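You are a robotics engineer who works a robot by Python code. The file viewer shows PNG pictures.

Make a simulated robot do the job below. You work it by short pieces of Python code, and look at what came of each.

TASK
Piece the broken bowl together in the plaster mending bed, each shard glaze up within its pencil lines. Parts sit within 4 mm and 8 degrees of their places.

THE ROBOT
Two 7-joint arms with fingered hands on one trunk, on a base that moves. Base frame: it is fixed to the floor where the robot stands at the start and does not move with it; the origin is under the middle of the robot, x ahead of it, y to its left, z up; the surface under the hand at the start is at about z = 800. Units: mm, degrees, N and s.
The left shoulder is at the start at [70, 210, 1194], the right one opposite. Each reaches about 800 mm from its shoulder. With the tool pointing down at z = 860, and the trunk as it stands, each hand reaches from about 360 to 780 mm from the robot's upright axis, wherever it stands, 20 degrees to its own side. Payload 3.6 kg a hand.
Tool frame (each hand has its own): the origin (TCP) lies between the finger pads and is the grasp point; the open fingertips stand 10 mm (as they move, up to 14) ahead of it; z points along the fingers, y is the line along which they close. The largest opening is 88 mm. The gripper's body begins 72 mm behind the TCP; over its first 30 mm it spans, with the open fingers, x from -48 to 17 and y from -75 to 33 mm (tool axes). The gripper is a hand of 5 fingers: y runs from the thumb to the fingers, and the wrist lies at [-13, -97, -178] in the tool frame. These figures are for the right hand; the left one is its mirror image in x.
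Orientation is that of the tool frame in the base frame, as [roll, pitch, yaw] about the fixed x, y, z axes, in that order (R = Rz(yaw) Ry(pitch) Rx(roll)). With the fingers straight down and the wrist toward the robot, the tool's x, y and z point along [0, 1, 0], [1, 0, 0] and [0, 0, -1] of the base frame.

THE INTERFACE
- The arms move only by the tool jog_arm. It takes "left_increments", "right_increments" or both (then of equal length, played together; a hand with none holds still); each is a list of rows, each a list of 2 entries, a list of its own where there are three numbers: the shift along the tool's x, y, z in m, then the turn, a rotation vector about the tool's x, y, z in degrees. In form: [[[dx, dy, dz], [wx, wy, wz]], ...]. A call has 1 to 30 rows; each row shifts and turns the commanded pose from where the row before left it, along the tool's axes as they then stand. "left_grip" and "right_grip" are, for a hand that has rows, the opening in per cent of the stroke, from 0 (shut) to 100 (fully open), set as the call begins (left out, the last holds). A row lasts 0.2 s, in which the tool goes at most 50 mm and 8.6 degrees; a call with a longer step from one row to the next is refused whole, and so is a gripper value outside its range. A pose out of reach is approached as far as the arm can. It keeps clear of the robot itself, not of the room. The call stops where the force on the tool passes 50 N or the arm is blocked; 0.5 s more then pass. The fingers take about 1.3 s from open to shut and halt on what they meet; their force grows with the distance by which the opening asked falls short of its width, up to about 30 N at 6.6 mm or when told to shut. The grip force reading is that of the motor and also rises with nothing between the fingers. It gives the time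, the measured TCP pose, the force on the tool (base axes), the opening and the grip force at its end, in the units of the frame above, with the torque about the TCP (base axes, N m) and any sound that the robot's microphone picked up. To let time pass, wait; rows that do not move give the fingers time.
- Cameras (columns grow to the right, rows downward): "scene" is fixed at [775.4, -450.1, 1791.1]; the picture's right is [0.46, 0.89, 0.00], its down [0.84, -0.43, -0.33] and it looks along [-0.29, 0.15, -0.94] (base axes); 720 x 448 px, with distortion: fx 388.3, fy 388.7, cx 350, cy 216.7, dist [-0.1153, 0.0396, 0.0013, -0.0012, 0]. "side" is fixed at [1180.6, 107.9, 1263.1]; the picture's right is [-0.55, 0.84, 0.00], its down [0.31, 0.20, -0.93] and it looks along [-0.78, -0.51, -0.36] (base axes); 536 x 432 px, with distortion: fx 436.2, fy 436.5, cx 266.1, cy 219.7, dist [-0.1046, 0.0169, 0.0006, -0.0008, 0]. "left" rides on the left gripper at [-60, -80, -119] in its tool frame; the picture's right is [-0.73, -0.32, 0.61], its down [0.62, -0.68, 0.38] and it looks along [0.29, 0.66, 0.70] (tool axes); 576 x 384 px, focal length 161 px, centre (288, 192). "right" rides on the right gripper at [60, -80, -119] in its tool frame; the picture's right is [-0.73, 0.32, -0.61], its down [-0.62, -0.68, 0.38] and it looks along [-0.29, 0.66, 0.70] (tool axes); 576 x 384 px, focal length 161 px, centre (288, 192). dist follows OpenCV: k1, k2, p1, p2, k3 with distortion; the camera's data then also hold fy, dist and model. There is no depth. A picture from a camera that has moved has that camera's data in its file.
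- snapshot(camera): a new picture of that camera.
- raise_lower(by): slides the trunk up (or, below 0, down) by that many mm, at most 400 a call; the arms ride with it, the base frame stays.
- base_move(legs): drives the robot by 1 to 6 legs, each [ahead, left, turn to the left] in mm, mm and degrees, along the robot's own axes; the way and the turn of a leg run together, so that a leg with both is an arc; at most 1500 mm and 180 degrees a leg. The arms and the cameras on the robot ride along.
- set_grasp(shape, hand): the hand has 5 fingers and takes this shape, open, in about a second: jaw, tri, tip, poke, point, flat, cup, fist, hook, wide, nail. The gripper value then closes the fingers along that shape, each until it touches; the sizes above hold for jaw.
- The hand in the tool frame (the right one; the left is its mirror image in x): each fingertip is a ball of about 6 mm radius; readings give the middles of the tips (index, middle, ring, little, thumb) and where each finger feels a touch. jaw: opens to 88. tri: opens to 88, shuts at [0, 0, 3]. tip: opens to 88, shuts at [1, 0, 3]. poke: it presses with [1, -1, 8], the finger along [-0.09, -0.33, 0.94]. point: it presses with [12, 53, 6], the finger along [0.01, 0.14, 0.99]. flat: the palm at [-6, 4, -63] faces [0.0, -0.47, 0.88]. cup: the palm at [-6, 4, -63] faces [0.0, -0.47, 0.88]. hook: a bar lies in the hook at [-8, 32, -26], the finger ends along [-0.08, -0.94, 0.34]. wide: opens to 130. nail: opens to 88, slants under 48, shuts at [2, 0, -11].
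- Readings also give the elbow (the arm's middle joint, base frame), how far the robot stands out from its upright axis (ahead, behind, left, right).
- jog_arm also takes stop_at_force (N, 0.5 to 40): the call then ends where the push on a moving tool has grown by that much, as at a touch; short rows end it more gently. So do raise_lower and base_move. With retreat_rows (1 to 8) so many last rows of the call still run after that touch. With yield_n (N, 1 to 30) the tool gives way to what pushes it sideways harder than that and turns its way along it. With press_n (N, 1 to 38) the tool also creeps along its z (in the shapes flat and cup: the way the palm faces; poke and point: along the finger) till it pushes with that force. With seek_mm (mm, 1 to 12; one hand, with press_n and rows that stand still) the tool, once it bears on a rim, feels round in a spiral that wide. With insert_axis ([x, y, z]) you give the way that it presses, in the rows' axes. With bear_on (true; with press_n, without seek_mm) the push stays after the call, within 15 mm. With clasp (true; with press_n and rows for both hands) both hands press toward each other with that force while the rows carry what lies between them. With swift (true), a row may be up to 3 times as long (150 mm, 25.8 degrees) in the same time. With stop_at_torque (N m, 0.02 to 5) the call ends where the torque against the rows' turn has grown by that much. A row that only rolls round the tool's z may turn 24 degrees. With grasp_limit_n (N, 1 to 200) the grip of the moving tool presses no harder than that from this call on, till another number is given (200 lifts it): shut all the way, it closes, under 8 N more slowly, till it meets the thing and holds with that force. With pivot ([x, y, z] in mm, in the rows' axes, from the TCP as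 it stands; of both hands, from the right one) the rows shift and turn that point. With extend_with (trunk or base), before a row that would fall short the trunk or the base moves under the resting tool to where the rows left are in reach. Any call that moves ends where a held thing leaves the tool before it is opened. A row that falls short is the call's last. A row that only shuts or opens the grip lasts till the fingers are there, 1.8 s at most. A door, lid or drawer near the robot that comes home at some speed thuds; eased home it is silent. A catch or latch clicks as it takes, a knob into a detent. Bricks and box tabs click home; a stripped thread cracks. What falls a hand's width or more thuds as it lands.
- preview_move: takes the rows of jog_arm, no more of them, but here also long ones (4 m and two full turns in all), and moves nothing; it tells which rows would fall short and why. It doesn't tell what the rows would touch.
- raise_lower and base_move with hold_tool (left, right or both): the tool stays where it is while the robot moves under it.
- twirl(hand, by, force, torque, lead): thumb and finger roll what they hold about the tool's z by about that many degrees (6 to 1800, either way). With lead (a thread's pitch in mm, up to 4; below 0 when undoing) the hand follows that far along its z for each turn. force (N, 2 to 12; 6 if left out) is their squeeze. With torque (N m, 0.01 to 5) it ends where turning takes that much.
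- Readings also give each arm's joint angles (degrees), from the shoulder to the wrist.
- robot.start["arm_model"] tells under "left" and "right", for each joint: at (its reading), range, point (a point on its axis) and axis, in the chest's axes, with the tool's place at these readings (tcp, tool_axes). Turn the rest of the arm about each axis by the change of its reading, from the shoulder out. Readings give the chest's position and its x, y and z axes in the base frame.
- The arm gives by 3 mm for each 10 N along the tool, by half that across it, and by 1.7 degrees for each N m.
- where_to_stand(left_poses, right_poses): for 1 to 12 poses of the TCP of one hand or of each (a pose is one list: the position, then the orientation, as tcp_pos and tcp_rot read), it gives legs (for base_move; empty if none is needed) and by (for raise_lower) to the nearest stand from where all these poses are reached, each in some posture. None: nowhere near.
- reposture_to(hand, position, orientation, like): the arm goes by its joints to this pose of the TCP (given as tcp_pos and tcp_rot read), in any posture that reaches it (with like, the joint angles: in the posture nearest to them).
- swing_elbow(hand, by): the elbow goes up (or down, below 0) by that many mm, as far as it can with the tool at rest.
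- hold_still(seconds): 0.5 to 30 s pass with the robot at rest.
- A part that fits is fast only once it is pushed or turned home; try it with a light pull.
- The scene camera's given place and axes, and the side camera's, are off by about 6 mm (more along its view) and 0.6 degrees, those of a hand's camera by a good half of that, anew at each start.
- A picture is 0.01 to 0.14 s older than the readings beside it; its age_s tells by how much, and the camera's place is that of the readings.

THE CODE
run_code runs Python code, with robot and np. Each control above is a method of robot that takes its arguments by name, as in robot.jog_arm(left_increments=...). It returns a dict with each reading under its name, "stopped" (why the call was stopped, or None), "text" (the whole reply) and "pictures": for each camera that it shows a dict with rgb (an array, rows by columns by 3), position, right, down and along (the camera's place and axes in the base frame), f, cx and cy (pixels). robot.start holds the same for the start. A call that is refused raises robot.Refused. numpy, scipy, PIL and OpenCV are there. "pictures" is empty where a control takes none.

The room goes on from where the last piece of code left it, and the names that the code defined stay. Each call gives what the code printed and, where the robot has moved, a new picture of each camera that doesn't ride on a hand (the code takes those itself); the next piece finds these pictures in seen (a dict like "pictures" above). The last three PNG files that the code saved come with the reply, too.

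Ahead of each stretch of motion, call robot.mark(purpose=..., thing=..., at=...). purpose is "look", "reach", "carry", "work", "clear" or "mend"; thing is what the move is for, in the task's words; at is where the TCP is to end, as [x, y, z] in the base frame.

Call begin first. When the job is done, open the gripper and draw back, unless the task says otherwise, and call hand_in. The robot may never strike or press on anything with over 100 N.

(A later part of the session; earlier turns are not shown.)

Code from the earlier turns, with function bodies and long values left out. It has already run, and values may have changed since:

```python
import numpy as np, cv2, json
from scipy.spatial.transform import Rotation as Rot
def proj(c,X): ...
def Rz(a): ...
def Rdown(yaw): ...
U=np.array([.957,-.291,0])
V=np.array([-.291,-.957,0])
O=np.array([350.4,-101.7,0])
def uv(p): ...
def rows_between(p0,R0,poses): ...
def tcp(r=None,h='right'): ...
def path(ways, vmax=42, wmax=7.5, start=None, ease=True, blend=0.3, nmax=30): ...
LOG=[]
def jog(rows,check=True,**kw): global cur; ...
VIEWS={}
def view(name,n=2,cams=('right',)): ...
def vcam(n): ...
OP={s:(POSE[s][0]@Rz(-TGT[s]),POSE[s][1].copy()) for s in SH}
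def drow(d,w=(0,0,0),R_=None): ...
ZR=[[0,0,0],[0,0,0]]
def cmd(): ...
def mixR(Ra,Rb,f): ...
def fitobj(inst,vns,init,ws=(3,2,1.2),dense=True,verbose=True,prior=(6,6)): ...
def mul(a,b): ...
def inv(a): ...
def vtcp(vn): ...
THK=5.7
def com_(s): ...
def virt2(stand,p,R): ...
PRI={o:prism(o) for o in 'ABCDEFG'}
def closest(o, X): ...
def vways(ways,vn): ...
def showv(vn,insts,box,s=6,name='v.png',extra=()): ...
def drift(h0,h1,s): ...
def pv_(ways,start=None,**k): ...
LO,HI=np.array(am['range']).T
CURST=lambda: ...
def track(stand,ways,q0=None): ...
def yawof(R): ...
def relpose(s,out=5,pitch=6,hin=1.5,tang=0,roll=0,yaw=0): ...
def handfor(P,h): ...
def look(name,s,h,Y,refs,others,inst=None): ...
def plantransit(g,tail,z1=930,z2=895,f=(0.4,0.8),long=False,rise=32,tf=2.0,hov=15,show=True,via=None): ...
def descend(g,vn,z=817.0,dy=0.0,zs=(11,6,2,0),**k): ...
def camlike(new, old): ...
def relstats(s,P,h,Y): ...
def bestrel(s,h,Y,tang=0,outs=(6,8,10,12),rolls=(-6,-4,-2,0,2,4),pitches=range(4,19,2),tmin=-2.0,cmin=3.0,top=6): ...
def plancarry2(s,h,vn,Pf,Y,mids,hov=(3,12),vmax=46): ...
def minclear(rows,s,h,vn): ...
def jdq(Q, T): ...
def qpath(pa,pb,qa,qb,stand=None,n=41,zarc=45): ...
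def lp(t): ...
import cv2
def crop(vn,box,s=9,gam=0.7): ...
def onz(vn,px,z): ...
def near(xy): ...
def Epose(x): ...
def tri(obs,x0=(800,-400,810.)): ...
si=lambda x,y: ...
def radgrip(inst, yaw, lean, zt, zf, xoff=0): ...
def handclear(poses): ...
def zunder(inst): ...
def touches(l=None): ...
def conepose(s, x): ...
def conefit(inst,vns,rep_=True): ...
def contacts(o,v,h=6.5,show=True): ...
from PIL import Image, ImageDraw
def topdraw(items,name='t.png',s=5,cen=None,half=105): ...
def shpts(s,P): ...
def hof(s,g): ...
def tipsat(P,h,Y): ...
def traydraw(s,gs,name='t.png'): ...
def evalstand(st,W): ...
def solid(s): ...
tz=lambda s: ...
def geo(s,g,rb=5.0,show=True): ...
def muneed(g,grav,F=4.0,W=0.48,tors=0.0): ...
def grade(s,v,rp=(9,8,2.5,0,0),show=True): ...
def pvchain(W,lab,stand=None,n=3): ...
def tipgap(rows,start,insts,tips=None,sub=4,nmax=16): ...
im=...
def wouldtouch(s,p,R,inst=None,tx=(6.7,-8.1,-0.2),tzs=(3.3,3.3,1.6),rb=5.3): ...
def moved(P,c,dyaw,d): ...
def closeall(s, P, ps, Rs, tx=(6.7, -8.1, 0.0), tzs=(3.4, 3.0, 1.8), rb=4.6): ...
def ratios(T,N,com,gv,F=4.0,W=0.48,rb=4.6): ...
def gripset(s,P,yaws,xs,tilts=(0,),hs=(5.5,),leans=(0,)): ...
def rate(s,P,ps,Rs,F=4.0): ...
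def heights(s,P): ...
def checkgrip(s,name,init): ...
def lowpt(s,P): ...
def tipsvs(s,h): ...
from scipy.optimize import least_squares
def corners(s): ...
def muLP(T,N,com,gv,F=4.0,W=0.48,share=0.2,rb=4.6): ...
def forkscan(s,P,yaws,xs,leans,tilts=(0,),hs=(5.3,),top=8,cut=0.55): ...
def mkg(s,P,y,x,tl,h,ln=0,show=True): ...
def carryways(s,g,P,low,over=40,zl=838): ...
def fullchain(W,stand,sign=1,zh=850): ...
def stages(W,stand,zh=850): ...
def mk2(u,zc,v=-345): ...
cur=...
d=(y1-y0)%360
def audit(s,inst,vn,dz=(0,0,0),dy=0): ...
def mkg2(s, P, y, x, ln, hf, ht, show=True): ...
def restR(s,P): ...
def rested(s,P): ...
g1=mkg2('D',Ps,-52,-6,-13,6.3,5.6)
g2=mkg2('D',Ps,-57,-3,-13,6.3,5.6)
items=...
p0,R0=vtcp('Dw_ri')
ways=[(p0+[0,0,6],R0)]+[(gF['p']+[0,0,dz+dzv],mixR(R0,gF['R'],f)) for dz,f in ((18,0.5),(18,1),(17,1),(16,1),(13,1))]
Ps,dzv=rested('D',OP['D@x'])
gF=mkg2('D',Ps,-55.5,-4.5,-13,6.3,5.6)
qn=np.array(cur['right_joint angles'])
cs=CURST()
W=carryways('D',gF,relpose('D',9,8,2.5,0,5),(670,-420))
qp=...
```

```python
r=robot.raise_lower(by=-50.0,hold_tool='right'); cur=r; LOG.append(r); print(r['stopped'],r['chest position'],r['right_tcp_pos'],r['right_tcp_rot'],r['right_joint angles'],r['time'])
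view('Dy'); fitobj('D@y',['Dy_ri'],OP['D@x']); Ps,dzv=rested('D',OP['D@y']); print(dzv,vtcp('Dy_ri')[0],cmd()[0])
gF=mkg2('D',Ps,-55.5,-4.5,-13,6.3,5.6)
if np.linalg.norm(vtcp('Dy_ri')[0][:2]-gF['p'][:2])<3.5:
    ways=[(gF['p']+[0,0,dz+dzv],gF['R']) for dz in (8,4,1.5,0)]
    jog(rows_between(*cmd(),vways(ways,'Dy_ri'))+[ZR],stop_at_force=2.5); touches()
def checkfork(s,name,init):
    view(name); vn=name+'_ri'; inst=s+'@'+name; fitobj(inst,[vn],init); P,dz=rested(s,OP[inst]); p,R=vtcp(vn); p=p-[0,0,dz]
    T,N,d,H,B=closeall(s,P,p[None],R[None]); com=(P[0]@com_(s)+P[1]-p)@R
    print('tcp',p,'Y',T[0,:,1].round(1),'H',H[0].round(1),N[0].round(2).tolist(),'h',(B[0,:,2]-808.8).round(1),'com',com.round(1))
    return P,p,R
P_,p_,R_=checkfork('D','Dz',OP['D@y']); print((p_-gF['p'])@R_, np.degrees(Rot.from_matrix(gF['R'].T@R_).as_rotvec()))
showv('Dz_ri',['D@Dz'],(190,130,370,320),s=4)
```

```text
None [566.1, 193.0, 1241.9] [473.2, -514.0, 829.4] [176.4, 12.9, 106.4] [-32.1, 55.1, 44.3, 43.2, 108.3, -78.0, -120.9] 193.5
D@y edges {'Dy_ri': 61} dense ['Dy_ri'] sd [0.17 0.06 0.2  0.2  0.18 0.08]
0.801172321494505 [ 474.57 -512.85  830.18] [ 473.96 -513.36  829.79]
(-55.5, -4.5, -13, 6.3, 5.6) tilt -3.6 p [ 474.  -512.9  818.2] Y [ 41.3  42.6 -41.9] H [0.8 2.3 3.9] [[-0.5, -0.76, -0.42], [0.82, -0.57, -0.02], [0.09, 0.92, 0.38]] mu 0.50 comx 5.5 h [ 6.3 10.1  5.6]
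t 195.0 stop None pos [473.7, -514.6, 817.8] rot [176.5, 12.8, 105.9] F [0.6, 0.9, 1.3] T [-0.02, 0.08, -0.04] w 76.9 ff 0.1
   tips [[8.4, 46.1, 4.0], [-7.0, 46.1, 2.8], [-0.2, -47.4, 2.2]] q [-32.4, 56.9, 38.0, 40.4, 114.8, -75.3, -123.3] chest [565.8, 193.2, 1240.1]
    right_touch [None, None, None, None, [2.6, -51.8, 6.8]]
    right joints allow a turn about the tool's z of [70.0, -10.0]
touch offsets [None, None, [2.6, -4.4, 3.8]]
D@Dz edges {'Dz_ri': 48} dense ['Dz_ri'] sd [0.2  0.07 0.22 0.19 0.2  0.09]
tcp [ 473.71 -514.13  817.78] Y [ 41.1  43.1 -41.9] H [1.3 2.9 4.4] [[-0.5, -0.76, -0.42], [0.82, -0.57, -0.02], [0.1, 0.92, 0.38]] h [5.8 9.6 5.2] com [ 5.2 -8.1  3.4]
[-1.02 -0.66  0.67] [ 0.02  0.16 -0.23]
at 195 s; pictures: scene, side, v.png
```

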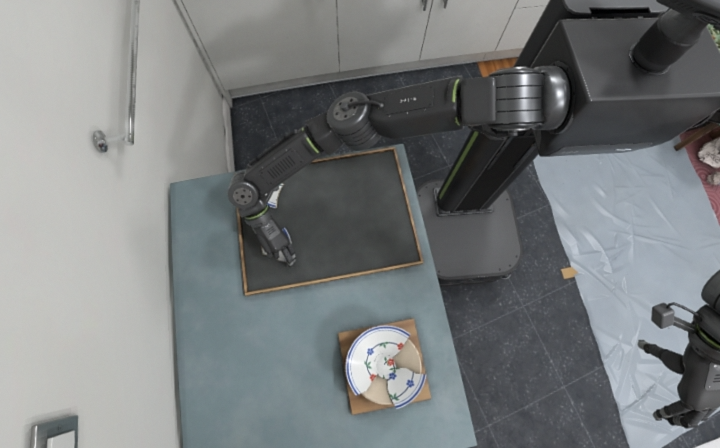

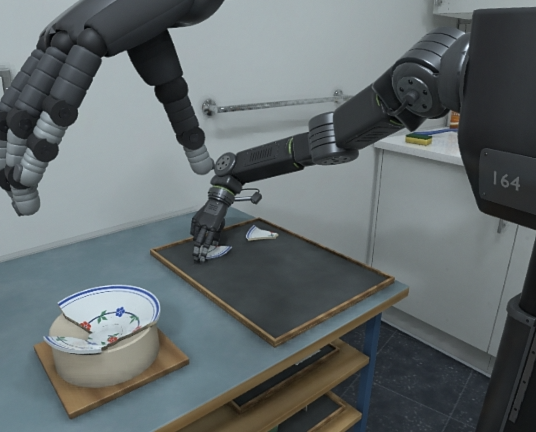

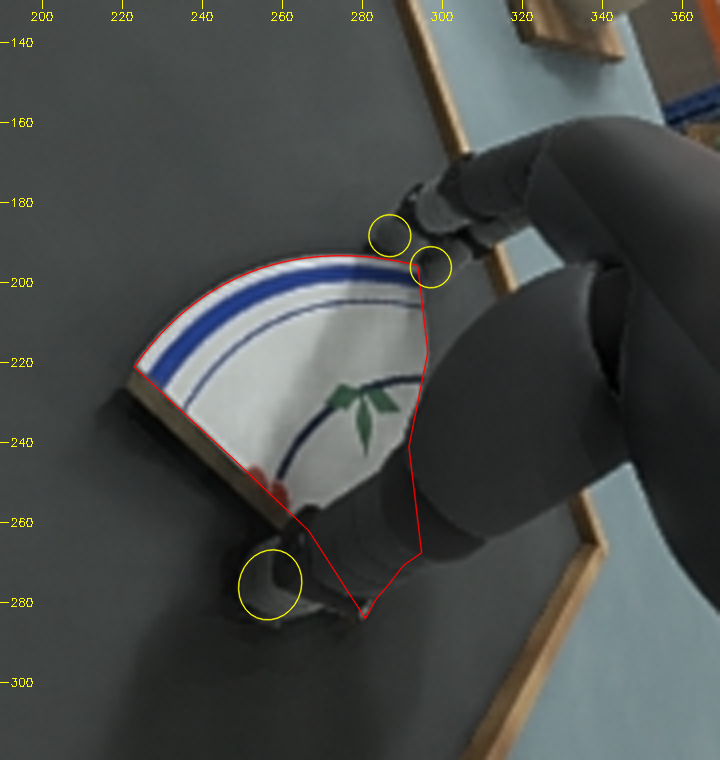

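```python
jog([ZR]*2,right_grip=0,grasp_limit_n=5.5); touches()
view('DA'); fitobj('D@A',['DA_ri'],OP['D@Dz']); hU=mul(inv(vtcp('DA_ri')[::-1]),OP['D@A']); tipsvs('D',hU)
print(np.degrees(Rot.from_matrix(OP['D@A'][0]@OP['D@Dz'][0].T).as_rotvec()))
showv('DA_ri',['D@A'],(190,130,370,320),s=4)
```

```text
t 196.7 stop None pos [472.9, -514.3, 818.8] rot [176.5, 13.1, 105.9] F [-0.7, 0.1, 2.9] T [-0.05, 0.18, -0.02] w 68.3 ff 6.1
   tips [[8.0, 37.7, 2.8], [-8.1, 39.1, 2.6], [0.7, -43.2, 3.3]] q [-32.6, 56.8, 38.3, 40.7, 114.7, -75.1, -123.3] chest [565.6, 193.7, 1240.1]
    left_mean force [-0.03, 0.07, -0.05]
    right_mean force [-0.53, 0.33, 2.73]
    right_touch [[4.3, 35.6, 1.2], [-4.2, 36.4, 2.9], None, None, [1.2, -43.0, 5.7]]
    right joints allow a turn about the tool's z of [70.0, -10.0]
touch offsets [[-2.9, -2.1, -1.8], [3.0, -2.7, -0.1], [1.2, 0.2, 2.7]]
D@A edges {'DA_ri': 45} dense ['DA_ri'] sd [0.17 0.06 0.2  0.21 0.2  0.08]
d [3.47 5.18 3.43] H [1.83 3.33 4.94] N [[-0.51, -0.76, -0.4], [0.8, -0.59, 0.03], [0.11, 0.93, 0.35]] com [  5.97 -10.38   3.69]
[-0.98 -3.41  1.82]
at 197 s; pictures: scene, side, v.png
```

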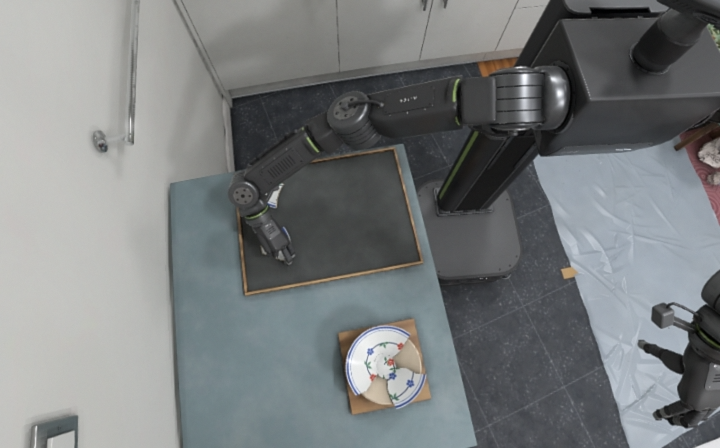

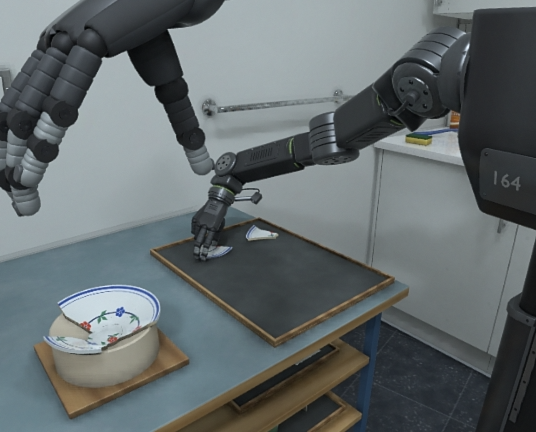

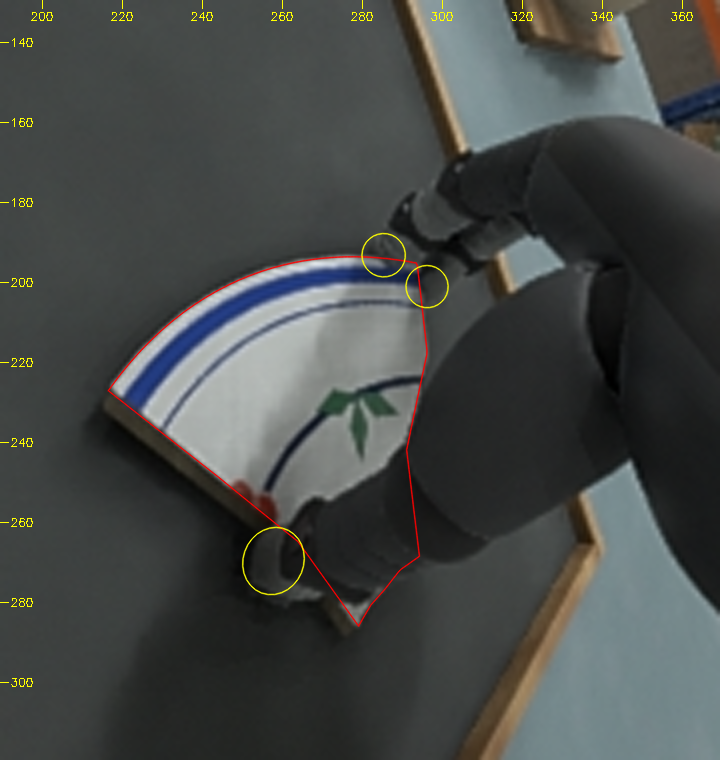

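```python
robot.mark(purpose='carry',thing='shard D',at=[864.,-343.,887.])
jog([drow([0,0,1.5]),drow([0,0,3]),drow([0,0,5]),drow([0,0,7]),ZR]); touches()
view('DB'); p_,R_=vtcp('DB_ri')
fitobj('D@B',['DB_ri'],mul((R_,p_),hU)); hV=mul(inv((R_,p_)),OP['D@B']); drift(hU,hV,'D'); tipsvs('D',hV); print(lowpt('D',OP['D@B']))
showv('DB_ri',['D@B'],(190,130,370,320),s=4)
```

```text
t 198.0 stop None pos [475.1, -514.4, 833.9] rot [176.3, 13.1, 105.9] F [0.4, 0.1, -0.9] T [0.0, 0.02, 0.0] w 67.8 ff 5.6
   tips [[8.0, 37.7, 2.8], [-8.1, 39.1, 2.6], [-0.4, -43.5, 2.4]] q [-40.2, 58.3, 38.7, 45.7, 121.4, -72.7, -121.5] chest [565.8, 193.2, 1238.6]
    right_touch [[5.2, 35.2, 0.7], [-3.9, 36.0, 2.8], None, None, [0.0, -37.3, 3.5]]
    right joints allow a turn about the tool's z of [70.0, -20.0]
touch offsets [[-2.0, -2.5, -2.3], [3.3, -3.1, -0.2], [0.0, 6.2, 0.5]]
D@B edges {'DB_ri': 51} dense ['DB_ri'] sd [0.17 0.06 0.19 0.2  0.18 0.08]
drift [0.3  0.27 0.03] [-0.45  3.33  0.42]
d [3.48 4.99 4.62] H [2.31 2.77 3.04] N [[-0.52, -0.77, -0.37], [0.81, -0.59, -0.01], [0.12, 0.93, 0.33]] com [  6.27 -10.11   3.73]
[ 449.21 -556.08  821.24]
at 198 s; pictures: scene, side, v.png
```

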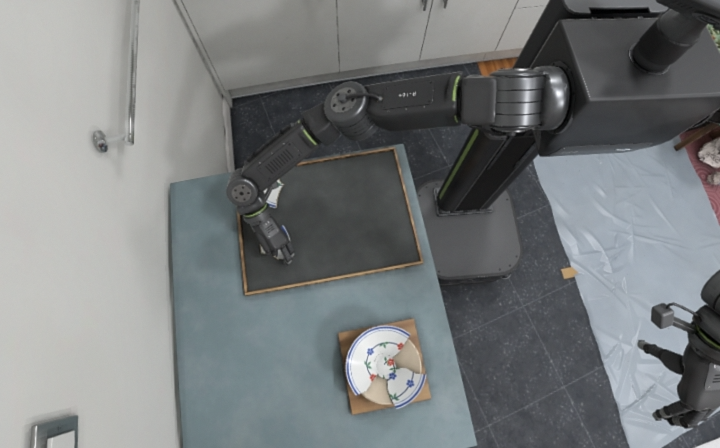

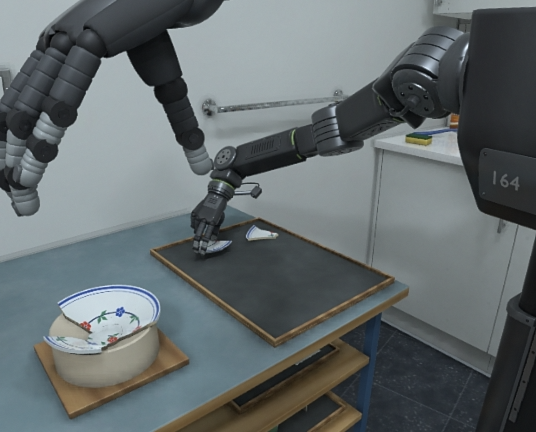

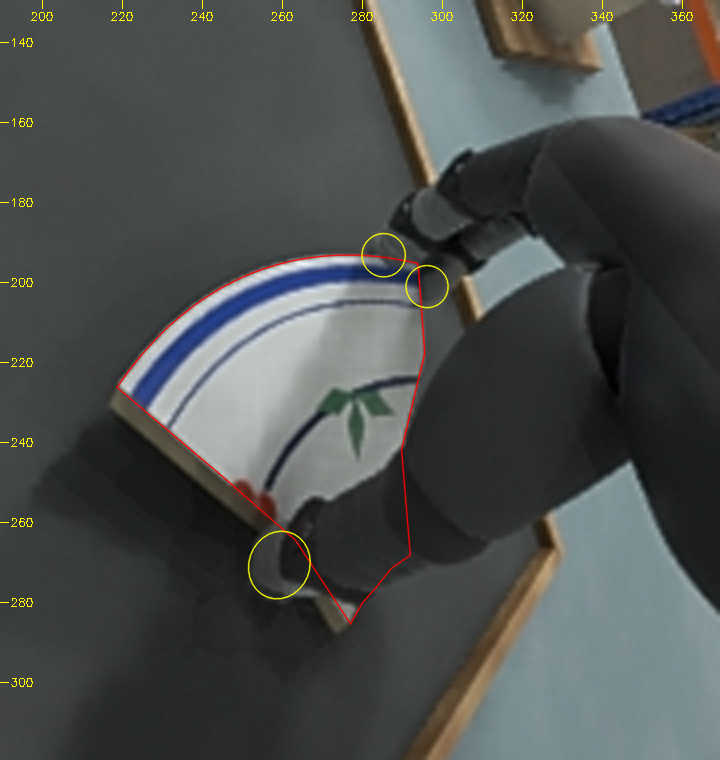

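```python
YD=np.array(cur['right_fingertips'])[[0,1,4],1]
bestrel('D',hV,YD,outs=(6,8,10,12),rolls=(-2,0,2,4,6,8),pitches=range(2,17,2),top=8)
for tg in (-1.5,-3): print(tg); bestrel('D',hV,YD,tang=tg,outs=(8,10,12),rolls=(-2,0,2,4,6,8),pitches=range(2,17,2),top=4)
PD=relpose('D',10,8,2.5,0,5); pf,Rf=handfor(PD,hV); print(pf,yawof(Rf),Rf[:,2])
p0,R0=vtcp('DB_ri')
low=(np.array([665.,-425,838]),Rz(0.5*((yawof(Rf)-yawof(R0)+180)%360-180))@R0)
rows=path(vways([low],'DB_ri'),vmax=26,start=cmd())
tail=[(np.array([690.,-410,912]),mixR(R0,Rf,0.4)),(pf+[-60,-15,35],mixR(R0,Rf,0.85)),(pf+[0,0,25],Rf),(pf,Rf)]
print(len(rows),pv_(vways([low]+tail,'DB_ri')))
print([round(np.linalg.norm(r[0])*1000) for r in rows])
```

```text
out,pitch,hin,roll (12, 14, 2.5, 4) tips -1.6 low 2.0 hi 4.9 com [ 4.4  -0.22 18.15] drop 15.5
out,pitch,hin,roll (12, 16, 1.5, 4) tips -2.0 low 1.0 hi 4.0 com [ 3.16 -0.22 18.19] drop 16.3
-1.5
out,pitch,hin,roll (12, 2, 2.5, 4) tips -1.2 low 1.8 hi 4.6 com [11.04 -1.72 11.1 ] drop 4.4
out,pitch,hin,roll (12, 4, 2.5, 2) tips -1.8 low 2.2 hi 4.1 com [10.04 -1.61 12.37] drop 6.3
out,pitch,hin,roll (12, 6, 2.5, 2) tips -1.2 low 2.2 hi 4.3 com [ 8.99 -1.61 13.6 ] drop 8.1
out,pitch,hin,roll (12, 6, 3.5, 0) tips -1.5 low 3.4 hi 4.7 com [ 9.  -1.5 14.6] drop 9.1
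-3
out,pitch,hin,roll (12, 2, 2.5, 2) tips -2.0 low 1.9 hi 4.3 com [11.04 -3.11 11.1 ] drop 4.4
out,pitch,hin,roll (12, 2, 2.5, 4) tips -0.7 low 1.4 hi 4.8 com [11.04 -3.22 11.1 ] drop 4.4
out,pitch,hin,roll (10, 4, 2.5, 2) tips -1.5 low 1.8 hi 4.4 com [ 8.04 -3.11 11.15] drop 6.3
out,pitch,hin,roll (10, 4, 3.5, 0) tips -1.8 low 3.2 hi 4.8 com [ 8.04 -3.   12.15] drop 7.3
[ 867.48 -346.34  885.99] 20.45506654221317 [ 0.14  0.45 -0.88]
10 every row is in reach
[12, 23, 23, 23, 23, 23, 23, 23, 23, 12]
at 198 s; pictures: scene, side
```

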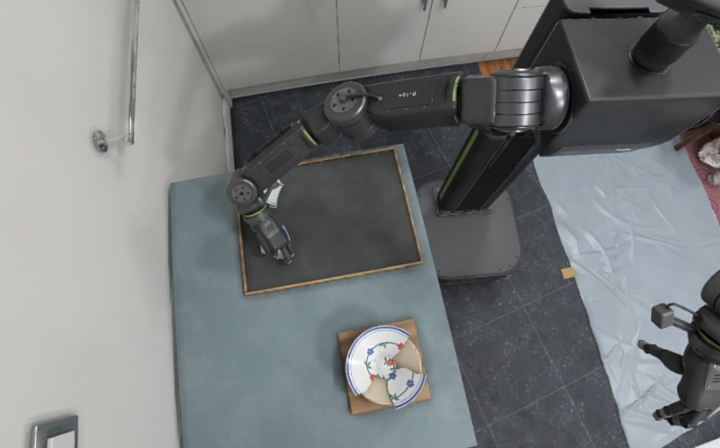

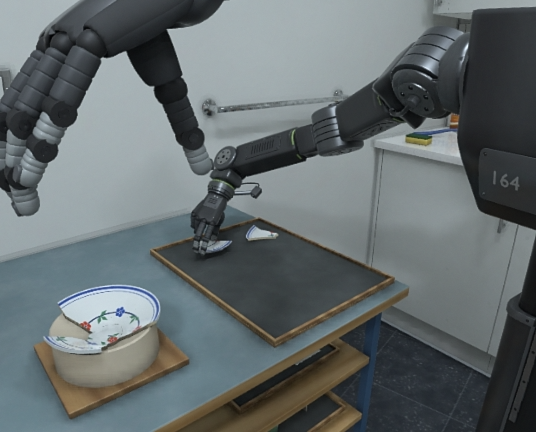

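```python
jog(rows); touches()
view('DC'); p_,R_=vtcp('DC_ri')
fitobj('D@C',['DC_ri'],mul((R_,p_),hV)); hC=mul(inv((R_,p_)),OP['D@C']); drift(hV,hC,'D'); tipsvs('D',hC); print(lowpt('D',OP['D@C']))
showv('DC_ri',['D@C'],(170,90,400,320),s=3)
```

```text
t 199.9 stop stopped in row 8 (right hand): the held thing left the tool; the commanded pose is now the measured one pos [576.4, -467.0, 837.5] rot [176.7, 13.1, 106.7] F [0.6, -0.4, 1.3] T [0.02, -0.01, 0.01] w 49.2 ff 0.1
   tips [[6.4, 26.6, 3.4], [-6.7, 29.3, 2.9], [-0.7, -32.4, 2.8]] q [-47.4, 54.3, 38.5, 75.8, 114.3, -56.4, -101.1] chest [565.7, 192.3, 1240.2]
    right joints allow a turn about the tool's z of [40.0, -120.0]
    stopped in row 8 (right hand) the held thing left the tool; the commanded pose is now the measured one
touch offsets [None, None, None]
D@C edges {'DC_ri': 0} dense ['DC_ri'] sd [7.84 3.73 7.83 1.19 0.71 1.14]
drift [-62.67  56.91  96.24] [33.15 18.38 13.97]
d [65.15 60.26 97.15] H [-13.15 -18.02  30.64] N [[-0.43, 0.3, 0.85], [-0.25, 0.28, 0.93], [-0.21, 0.76, 0.61]] com [-56.4   46.8   99.97]
[ 690.76 -534.35  731.94]
at 200 s; pictures: scene, side, v.png
```

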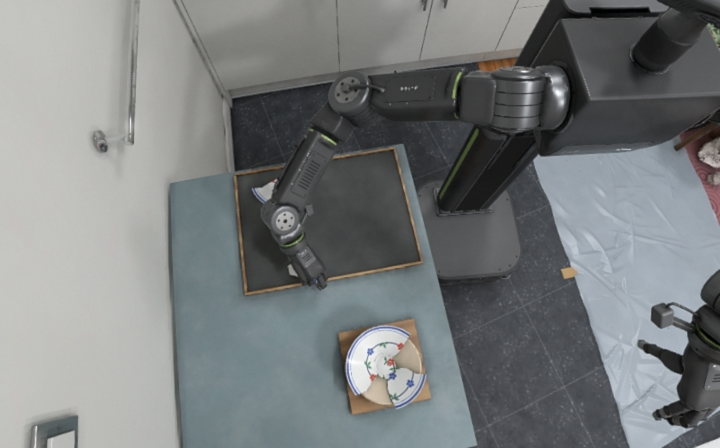

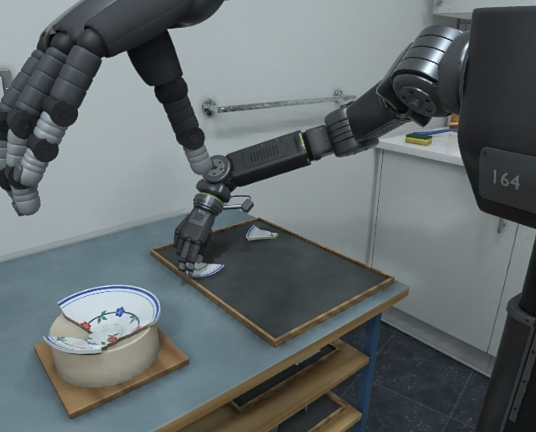

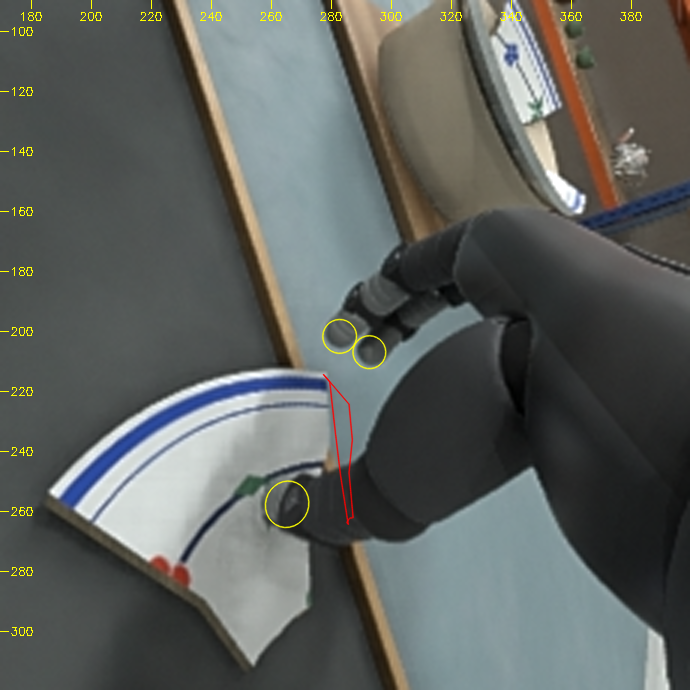

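```python
view('DD',cams=('right','side','scene'))
ic=corners('D'); I=[259,636,896]; Tg=np.array([(279,215),(186,255),(253,312)],float)
cq=vcam('DD_ri'); base_=Ps; cb=base_[0]@com_('D')+base_[1]
f=lambda x:(proj(cq,shpts('D',moved(base_,cb,x[0],(x[1],x[2],0)))[I])-Tg).ravel()
r=least_squares(f,[0,90,40]); print(r.x,r.fun)
P0=moved(base_,cb,r.x[0],(r.x[1],r.x[2],0))
fitobj('D@D',['DD_ri'],P0,ws=(5,3,2,1.2)); P=OP['D@D']; print(P[0]@com_('D')+P[1],restR('D',P)[1],lowpt('D',P),uv(P[0]@com_('D')+P[1]))
X=(PRI['D']-[0,0,THK])@P[0].T+P[1]
for i in ic: print(i,X[i],uv(X[i]))
showv('DD_ri',['D@D'],(160,170,340,330),s=5)
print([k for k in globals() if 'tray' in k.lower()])
```

```text
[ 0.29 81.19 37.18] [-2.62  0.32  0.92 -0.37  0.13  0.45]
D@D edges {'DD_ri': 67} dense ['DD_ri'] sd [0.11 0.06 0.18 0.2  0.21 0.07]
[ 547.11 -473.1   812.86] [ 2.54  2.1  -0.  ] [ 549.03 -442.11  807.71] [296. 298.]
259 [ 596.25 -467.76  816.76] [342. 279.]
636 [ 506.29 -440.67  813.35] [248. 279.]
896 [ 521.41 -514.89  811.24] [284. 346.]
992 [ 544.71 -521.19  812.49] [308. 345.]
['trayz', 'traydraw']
at 201 s; pictures: v.png
```

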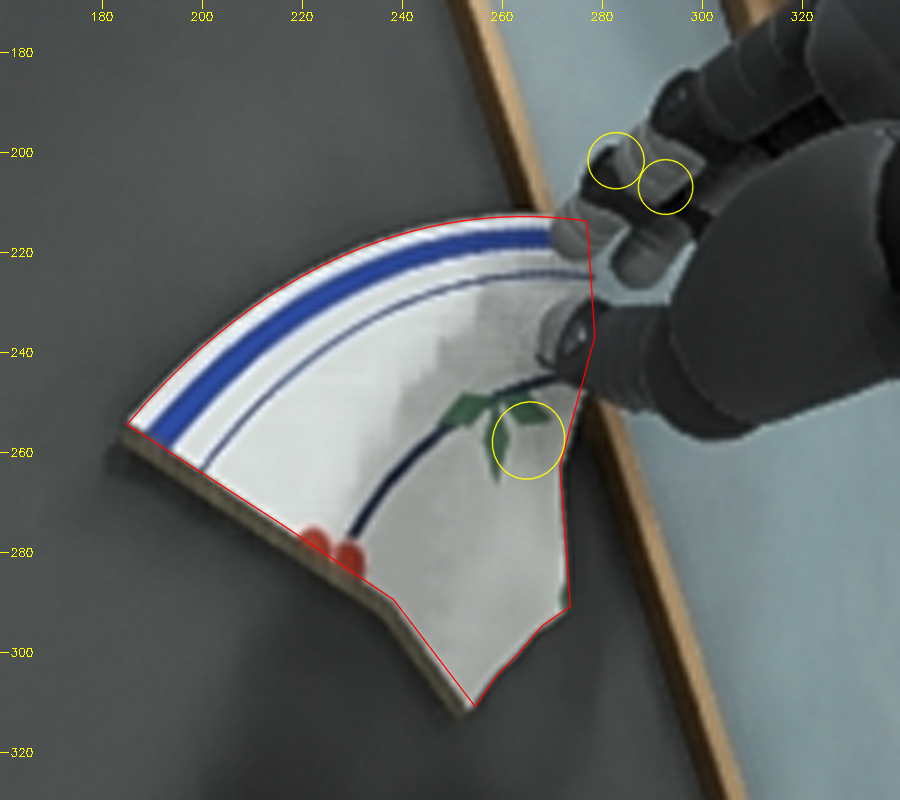

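```python
def UVW(u,v,z): return O+np.multiply.outer(u,U)+np.multiply.outer(v,V)+np.multiply.outer(z,[0,0,1.])
def profile(vn,v,us,z):
    P3=UVW(us,np.full(len(us),v),np.full(len(us),z)); q=proj(vcam(vn),P3); img=VIEWS[vn]['rgb'].astype(np.float32)
    return cv2.remap(img,q[:,0].astype(np.float32)[None],q[:,1].astype(np.float32)[None],cv2.INTER_CUBIC)[0]
us=np.arange(305,365,0.1); rowsim=[]
vns=['DD_ri','Dx_ri','Ds_ri','Dg_ri','Dl_ri','Eg_ri','Ek_ri','Gh_ri','Cb_ri']
for vn in vns:
    im=np.stack([profile(vn,v,us,813.8) for v in np.linspace(150,440,90)]); rowsim.append(im); rowsim.append(np.zeros((4,len(us),3)))
    print(vn,uv(np.array(vcam(vn)['position'])),vcam(vn)['position'][2])
im=Image.fromarray(np.clip(np.vstack(rowsim),0,255).astype(np.uint8)); d=ImageDraw.Draw(im)
for u in range(310,365,5): d.line([((u-305)*10,0),((u-305)*10,8)],fill='yellow'); d.text(((u-305)*10,8),str(u),fill='yellow')
im.save('t.png')
```

```text
Traceback (most recent call last):
  File "code235", line 9, in <module>
    print(vn,uv(np.array(vcam(vn)['position'])),vcam(vn)['position'][2])
                         ~~~~~~~~^^^^^^^^^^^^
KeyError: 'position'
at 201 s; pictures: none, as the robot has not moved
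```

```python
print(vcam('DD_ri').keys())
kp=[k for k in vcam('DD_ri') if k in ('p','pos','t','c')][0]
rowsim=[]
for vn in vns:
    im=np.stack([profile(vn,v,us,813.8) for v in np.linspace(150,440,90)]); rowsim.append(im); rowsim.append(np.zeros((4,len(us),3)))
    print(vn,uv(np.array(vcam(vn)[kp])),vcam(vn)[kp][2])
im=Image.fromarray(np.clip(np.vstack(rowsim),0,255).astype(np.uint8)); d=ImageDraw.Draw(im)
for u in range(310,365,5): d.line([((u-305)*10,0),((u-305)*10,8)],fill='yellow'); d.text(((u-305)*10,8),str(u),fill='yellow')
im.save('t.png')
```

```text
dict_keys(['pos', 'R', 'fx', 'fy', 'cx', 'cy', 'dist'])
DD_ri [206. 261.] 940.5330869784813
Dx_ri [121. 335.] 930.9464571155756
Ds_ri [124. 304.] 936.7470973884771
Dg_ri [329. 390.] 963.1850513318492
Dl_ri [319. 323.] 953.4447082043972
Eg_ri [457. 146.] 983.3728242338149
Ek_ri [472. 189.] 967.8229858459044
Gh_ri [197. 296.] 999.5629222315667
Cb_ri [-5. 91.] 940.1137863139319
at 201 s; pictures: t.png
```

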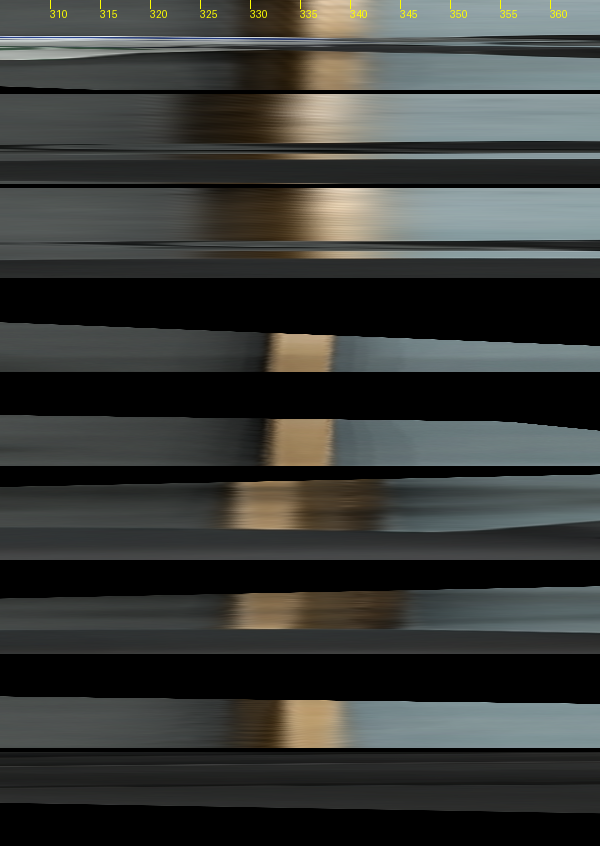

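```python
for vn in [k for k in VIEWS if k.endswith('_ri')]:
    stt=VIEWS[vn]['state']
    if stt.get('right_finger_force',0)>1.5 and vn[0] in 'FBCE': print(vn,stt['time'],stt['right_finger_force'],np.round(stt['right_tcp_pos']),np.array(stt['right_fingertips'])[[0,1,4]].tolist())
def seq(s,vns,init):
    h=init; out=[]
    for vn in vns:
        p,R=vtcp(vn); stt=VIEWS[vn]['state']
        fitobj(s+'@tmp',[vn],mul((R,p),h),verbose=False); h=mul(inv((R,p)),OP[s+'@tmp'])
        T=np.array(stt['right_fingertips'])[[0,1,4]]
        Xo=(T-h[1])@h[0]; Q,d,H=closest(s,Xo)[:3]; N=((Q-Xo)@h[0].T)/d[:,None]
        print(vn,stt['time'],'F',stt['right_finger_force'],'com',(h[0]@com_(s)+h[1]).round(1),'H',H.round(1),'r',np.hypot(Xo[:,0],Xo[:,1]).round(1),N.round(2).tolist())
def hin(inst,vn): p,R=vtcp(vn); return mul(inv((R,p)),OP[inst])
seq('B',['Bc_ri','Bd_ri','Be_ri'],hin('B@Be','Be_ri'))
seq('C',['Cc_ri','Cd_ri','Ce_ri'],hin('C@Ce','Ce_ri'))
```

```text
Fg_ri 31.4 5.2 [ 532. -250.  816.] [[6.9, 43.5, 4.1], [-6.9, 41.2, 2.7], [-0.5, -40.8, 2.2]]
Fi_ri 40.0 6.4 [ 536. -250.  931.] [[8.4, 4.3, 2.3], [-6.9, 1.9, 3.1], [0.7, -1.7, 2.1]]
Fm_ri 53.4 6.2 [ 531. -246.  817.] [[8.6, 36.0, 3.0], [-7.0, 33.8, 2.9], [-0.5, -35.5, 2.1]]
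Fn_ri 54.6 5.6 [ 532. -247.  832.] [[6.8, 36.1, 3.9], [-7.0, 33.8, 2.9], [0.8, -34.5, 3.7]]
Ft_ri 63.4 3.1 [ 592. -282.  817.] [[6.6, 38.3, 3.9], [-7.0, 33.0, 2.7], [-0.3, -39.1, 1.9]]
Fu_ri 66.4 2.4 [ 801. -370.  886.] [[6.6, 38.3, 3.9], [-7.0, 33.0, 2.7], [-0.5, -38.3, 3.6]]
Fv_ri 68.4 2.6 [ 801. -370.  881.] [[6.6, 38.3, 3.9], [-7.0, 33.0, 2.7], [-0.5, -38.3, 3.6]]
Fw_ri 69.7 3.1 [ 802. -374.  878.] [[6.6, 38.3, 3.9], [-7.0, 33.0, 2.7], [-0.5, -38.3, 3.6]]
Fy_ri 72.5 2.8 [ 803. -373.  877.] [[7.2, 38.5, 3.0], [-7.3, 34.1, 3.8], [-1.1, -42.2, 3.6]]
Fz_ri 74.2 3.3 [ 798. -366.  883.] [[7.4, 36.1, 2.7], [-7.0, 31.4, 2.7], [-1.1, -38.6, 2.6]]
Fa_ri 75.0 2.3 [ 803. -368.  882.] [[8.1, 33.2, 3.0], [-7.1, 28.0, 2.9], [0.7, -33.7, 3.4]]
Bc_ri 88.1 3.3 [ 356. -326.  816.] [[6.5, 34.3, 2.3], [-7.2, 35.5, 3.3], [0.0, -38.0, 2.0]]
Bd_ri 91.1 2.7 [ 781. -433.  898.] [[6.5, 34.3, 2.3], [-7.2, 35.5, 3.3], [0.0, -38.0, 2.0]]
Be_ri 92.8 3.2 [ 782. -429.  888.] [[8.3, 34.3, 3.5], [-7.8, 36.1, 3.1], [0.0, -38.0, 2.0]]
Cc_ri 103.6 2.8 [ 416. -195.  817.] [[8.0, 44.9, 3.3], [-6.7, 40.1, 3.5], [-0.2, -43.6, 1.8]]
Cd_ri 108.0 2.8 [ 907. -392.  889.] [[7.4, 45.5, 4.8], [-7.1, 39.2, 3.2], [-1.6, -41.7, 3.5]]
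Ce_ri 108.0 2.8 [ 907. -392.  889.] [[7.4, 45.5, 4.8], [-7.1, 39.2, 3.2], [-1.6, -41.7, 3.5]]
Cf_ri 109.2 2.9 [ 898. -395.  881.] [[7.4, 45.5, 4.8], [-7.1, 39.2, 3.2], [0.8, -42.5, 3.9]]
Ec_ri 131.0 3.2 [ 492. -400.  818.] [[7.2, 44.7, 3.0], [-6.9, 42.6, 3.0], [0.4, -43.7, 2.8]]
Ej_ri 145.1 4.0 [ 737. -460.  815.] [[7.6, 46.2, 2.7], [-7.5, 43.4, 4.8], [0.0, -42.9, 2.9]]
Ek_ri 146.7 4.0 [ 710. -509.  842.] [[6.8, 45.3, 4.1], [-7.7, 41.6, 2.9], [0.0, -42.9, 2.9]]
El_ri 149.2 4.4 [ 826. -476.  885.] [[6.8, 45.3, 4.1], [-7.7, 41.6, 2.9], [0.0, -42.9, 2.9]]
Em_ri 150.3 3.3 [ 827. -469.  872.] [[6.8, 45.3, 4.1], [-7.7, 41.6, 2.9], [0.0, -42.9, 2.9]]
Bc_ri 88.1 F 3.3 com [ 5.  -1.3  4. ] H [4.1 4.9 4.5] r [71.  82.2 75.5] [[-0.11, -0.99, 0.04], [-0.11, -0.99, 0.04], [-0.11, 0.99, 0.09]]
Bd_ri 91.1 F 2.7 com [ 5.3 -1.3  4.8] H [3.2 4.1 3.6] r [70.8 82.1 75.4] [[-0.11, -0.99, 0.05], [-0.11, -0.99, 0.05], [-0.11, 0.99, 0.08]]
Be_ri 92.8 F 3.2 com [ 4.8 -1.2  5.1] H [4.5 3.6 3.9] r [68.9 81.9 75.6] [[-0.31, -0.94, 0.16], [-0.1, -0.99, 0.03], [-0.13, 0.99, 0.09]]
Cc_ri 103.6 F 2.8 com [ 3.6 -2.   2.7] H [8.9 9.1 6.7] r [78.8 66.1 69.4] [[0.21, -0.8, -0.57], [0.3, -0.76, -0.58], [0.25, 0.97, -0.05]]
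Cd_ri 108.0 F 2.8 com [ 3.8 -1.2  5.6] H [7.5 6.3 5.3] r [77.3 63.1 67.4] [[0.23, -0.92, -0.32], [0.38, -0.92, 0.05], [0.25, 0.96, 0.15]]
Ce_ri 108.0 F 2.8 com [ 3.8 -1.2  5.6] H [7.6 6.3 5.4] r [77.3 63.1 67.4] [[0.23, -0.92, -0.32], [0.38, -0.92, 0.03], [0.25, 0.96, 0.15]]
at 201 s; pictures: none, as the robot has not moved
```

```python
PDD=OP['D@D']; Prest,dzr=rested('D',PDD); print('rest dz',dzr)
cD=PDD[0]@com_('D')+PDD[1]; oy=gripset('D',Prest,[0],[0])[4]; print(oy)
zfl=808.6
Rp=Rdown(oy-58)@Rot.from_euler('y',-3,degrees=True).as_matrix()
for x in (-4,-3,-2,-1):
    p=cD+x*Rp[:,0]; p[2]=zfl+12.6+4.0
    T,N,d,H,B=closeall('D',PDD,p[None],Rp[None]); print(x,T[0,:,1],H[0],N[0].round(2).tolist(),[uv(b) for b in B[0]],B[0,:,2])
p=cD-2.5*Rp[:,0]; p[2]=zfl+12.6+4.0
T=closeall('D',PDD,p[None],Rp[None])[0]; yh=Rp[:,1]
pstart=p+(T[0,:2,1].max()+3.5-46)*yh; pend=pstart-37*yh
print(pstart,pend,[uv(np.array([tx,46,3.5])@Rp.T+pend) for tx in (7,-7.5)])
p0,R0=vtcp('DD_ri')
ways=[(p0+[0,0,2],R0),(0.6*p0+0.4*pstart+[0,0,7],mixR(R0,Rp,0.5)),(pstart+[0,0,14],Rp),(pstart+[0,0,13],Rp),(pstart+[0,0,11],Rp),(pstart+[0,0,8],Rp)]
rows=rows_between(p0,R0,ways); print([np.round(np.linalg.norm(r[1]),1) for r in rows])
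print(pv_(ways+[(pstart,Rp),(pend,Rp)],start=(p0,R0)))
```

```text
rest dz 0.036592092849218716
72.11541499439133
-4 [51.66 47.71 43.92] [-2.62  1.04 -2.97] [[-0.59, -0.8, 0.13], [0.77, -0.6, 0.22], [-0.62, 0.53, 0.57]] [array([339., 270.]), array([344., 284.]), array([336., 279.])] [820.56 821.72 823.91]
-3 [50.91 48.97 45.14] [-2.92  1.07 -3.  ] [[-0.59, -0.78, 0.2], [0.77, -0.6, 0.22], [-0.63, 0.54, 0.56]] [array([338., 269.]), array([344., 283.]), array([337., 278.])] [820.56 821.72 823.91]
-2 [50.12 50.23 45.72] [-3.19  1.1  -1.67] [[-0.62, -0.73, 0.27], [0.77, -0.6, 0.22], [0.19, 0.67, 0.72]] [array([337., 269.]), array([345., 281.]), array([337., 277.])] [820.56 821.72 823.91]
-1 [49.23 51.49 45.5 ] [-3.46  1.14 -2.1 ] [[-0.62, -0.7, 0.35], [0.77, -0.6, 0.22], [0.16, 0.6, 0.79]] [array([336., 268.]), array([345., 280.]), array([336., 276.])] [820.56 821.72 823.91]
[ 555.5  -473.56  825.2 ] [ 519.62 -482.58  825.2 ] [array([309., 286.]), array([316., 298.])]
[np.float64(0.0), np.float64(5.6), np.float64(5.6), np.float64(0.0), np.float64(0.0), np.float64(0.0)]
every row is in reach
at 201 s; pictures: scene, side
```

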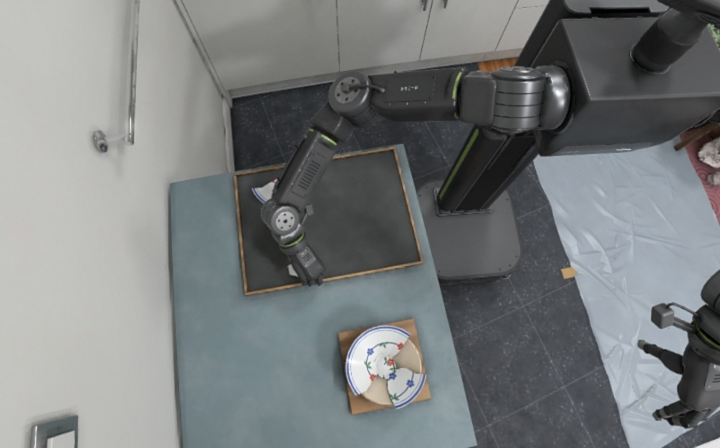

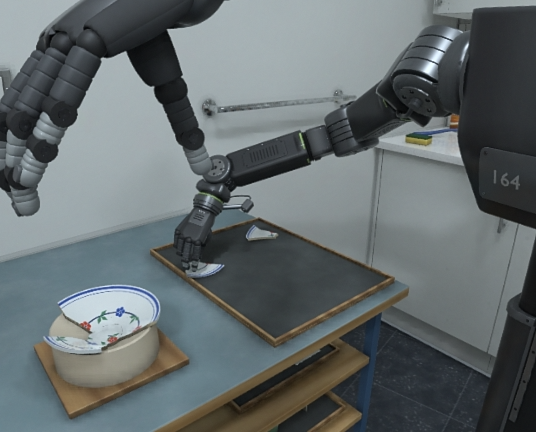

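```python
robot.mark(purpose='mend',thing='shard D, which fell against the tray frame',at=[float(x) for x in pend])
jog(rows,right_grip=92)
view('DE'); fitobj('D@E',['DE_ri'],PDD); PE=OP['D@E']; print(PE[0]@com_('D')+PE[1],cD,restR('D',PE)[1],lowpt('D',PE),vtcp('DE_ri')[0],cmd()[0])
showv('DE_ri',['D@E'],(190,130,370,320),s=4)
for vn in ('DE_ri','DD_ri'):
    pr=np.mean([profile(vn,v,us,814.8) for v in np.linspace(200,250,20)],0); g_=np.gradient(pr[:,0]); print(vn,uv(vcam(vn)['pos']),vcam(vn)['pos'][2],us[g_.argmax()],us[np.gradient(pr[:,2]-pr[:,0]).argmax()],us[np.gradient(pr[:,2]).argmin()])
```

```text
t 203.0 stop None pos [555.8, -474.8, 832.1] rot [-179.9, 3.0, 103.9] F [0.3, 0.4, 1.0] T [-0.03, -0.01, 0.01] w 79.6 ff 0.0
   tips [[7.1, 47.2, 2.8], [-7.1, 46.2, 2.8], [-0.1, -46.8, 2.0]] q [-44.6, 60.1, 33.7, 66.8, 116.0, -62.7, -95.1] chest [565.7, 192.9, 1240.5]
    right joints allow a turn about the tool's z of [40.0, -30.0]
D@E edges {'DE_ri': 61} dense ['DE_ri'] sd [0.12 0.04 0.2  0.25 0.23 0.06]
[ 546.49 -473.96  813.47] [ 547.11 -473.1   812.86] [ 1.59  2.95 -0.  ] [ 546.86 -442.48  808.86] [ 556.15 -475.26  832.49] [ 554.68 -472.98  832.31]
DE_ri [206. 281.] 952.6236324223889 334.20000000000664 340.00000000000796 327.70000000000516
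DD_ri [206. 261.] 940.5330869784813 334.60000000000673 340.00000000000796 327.8000000000052
at 203 s; pictures: scene, side, v.png
```

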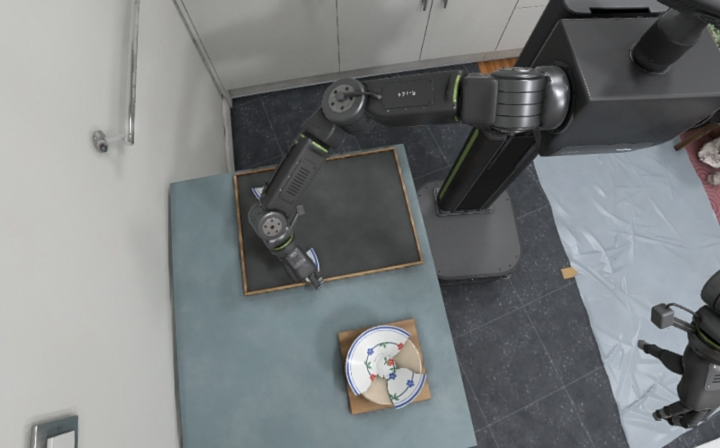

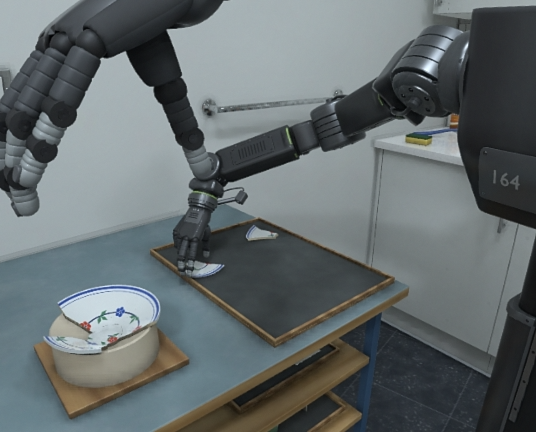

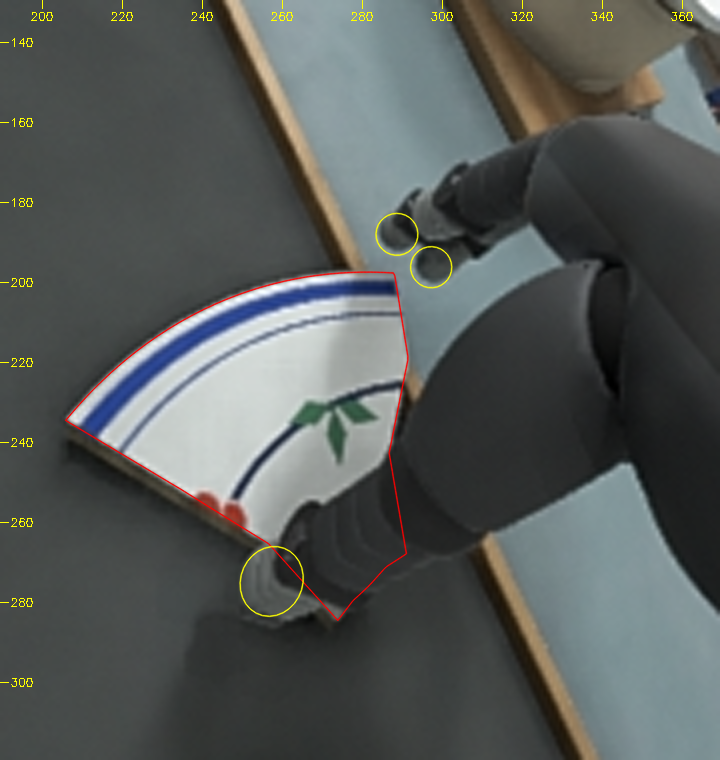

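```python
cD=PE[0]@com_('D')+PE[1]; p=cD-3*Rp[:,0]; p[2]=824.7
T,N,d,H,B=closeall('D',PE,p[None],Rp[None],tx=(7.1,-7.1,0),tzs=(2.8,2.8,2.0)); print(T[0,:,1],H[0],N[0].round(2).tolist())
pstart=p+(max(T[0,0,1]-47.2,T[0,1,1]-46.2)+3.5)*yh; print(pstart)
ways=[(pstart+[0,0,4],Rp),(pstart,Rp)]+[(pstart-s_*yh+[0,0,dz],Rp) for s_,dz in ((5,0),(10,0),(15,0),(20,0),(25,0),(29,-0.5),(33,-2),(37,-3))]
jog(rows_between(*cmd(),vways(ways,'DE_ri')),stop_at_force=3); touches()
view('DF'); P0=(Prest[0],Prest[1]-33*yh+[0,0,0.4]); fitobj('D@F',['DF_ri'],P0,ws=(6,4,3,2,1.2)); PF=OP['D@F']
print(PF[0]@com_('D')+PF[1],restR('D',PF)[1],lowpt('D',PF),gripset('D',PF,[0],[0])[4],vtcp('DF_ri')[0])
showv('DF_ri',['D@F'],(190,130,370,320),s=4)
```

```text
[50.17 50.84 43.88] [-2.69  2.18  1.15] [[-0.61, -0.78, 0.16], [0.78, -0.59, 0.22], [0.41, 0.81, 0.42]]
[ 555.11 -474.88  824.7 ]
t 205.5 stop None pos [516.9, -481.4, 822.2] rot [179.9, 3.0, 104.5] F [-0.4, 0.5, 0.0] T [0.02, -0.03, 0.0] w 79.2 ff 0.1
   tips [[7.1, 47.2, 2.8], [-7.1, 46.2, 2.8], [-0.1, -46.8, 2.0]] q [-42.3, 59.7, 32.5, 57.5, 118.3, -67.3, -103.7] chest [565.0, 192.2, 1242.2]
    right joints allow a turn about the tool's z of [50.0, -20.0]
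touch offsets [None, None, None]
D@F edges {'DF_ri': 58} dense ['DF_ri'] sd [0.13 0.04 0.19 0.21 0.19 0.08]
[ 512.26 -481.34  814.4 ] [ 0.15 -1.3   0.  ] [ 523.81 -452.98  810.07] 74.4598241989082 [ 517.2  -483.18  822.55]
at 206 s; pictures: scene, side, v.png
```

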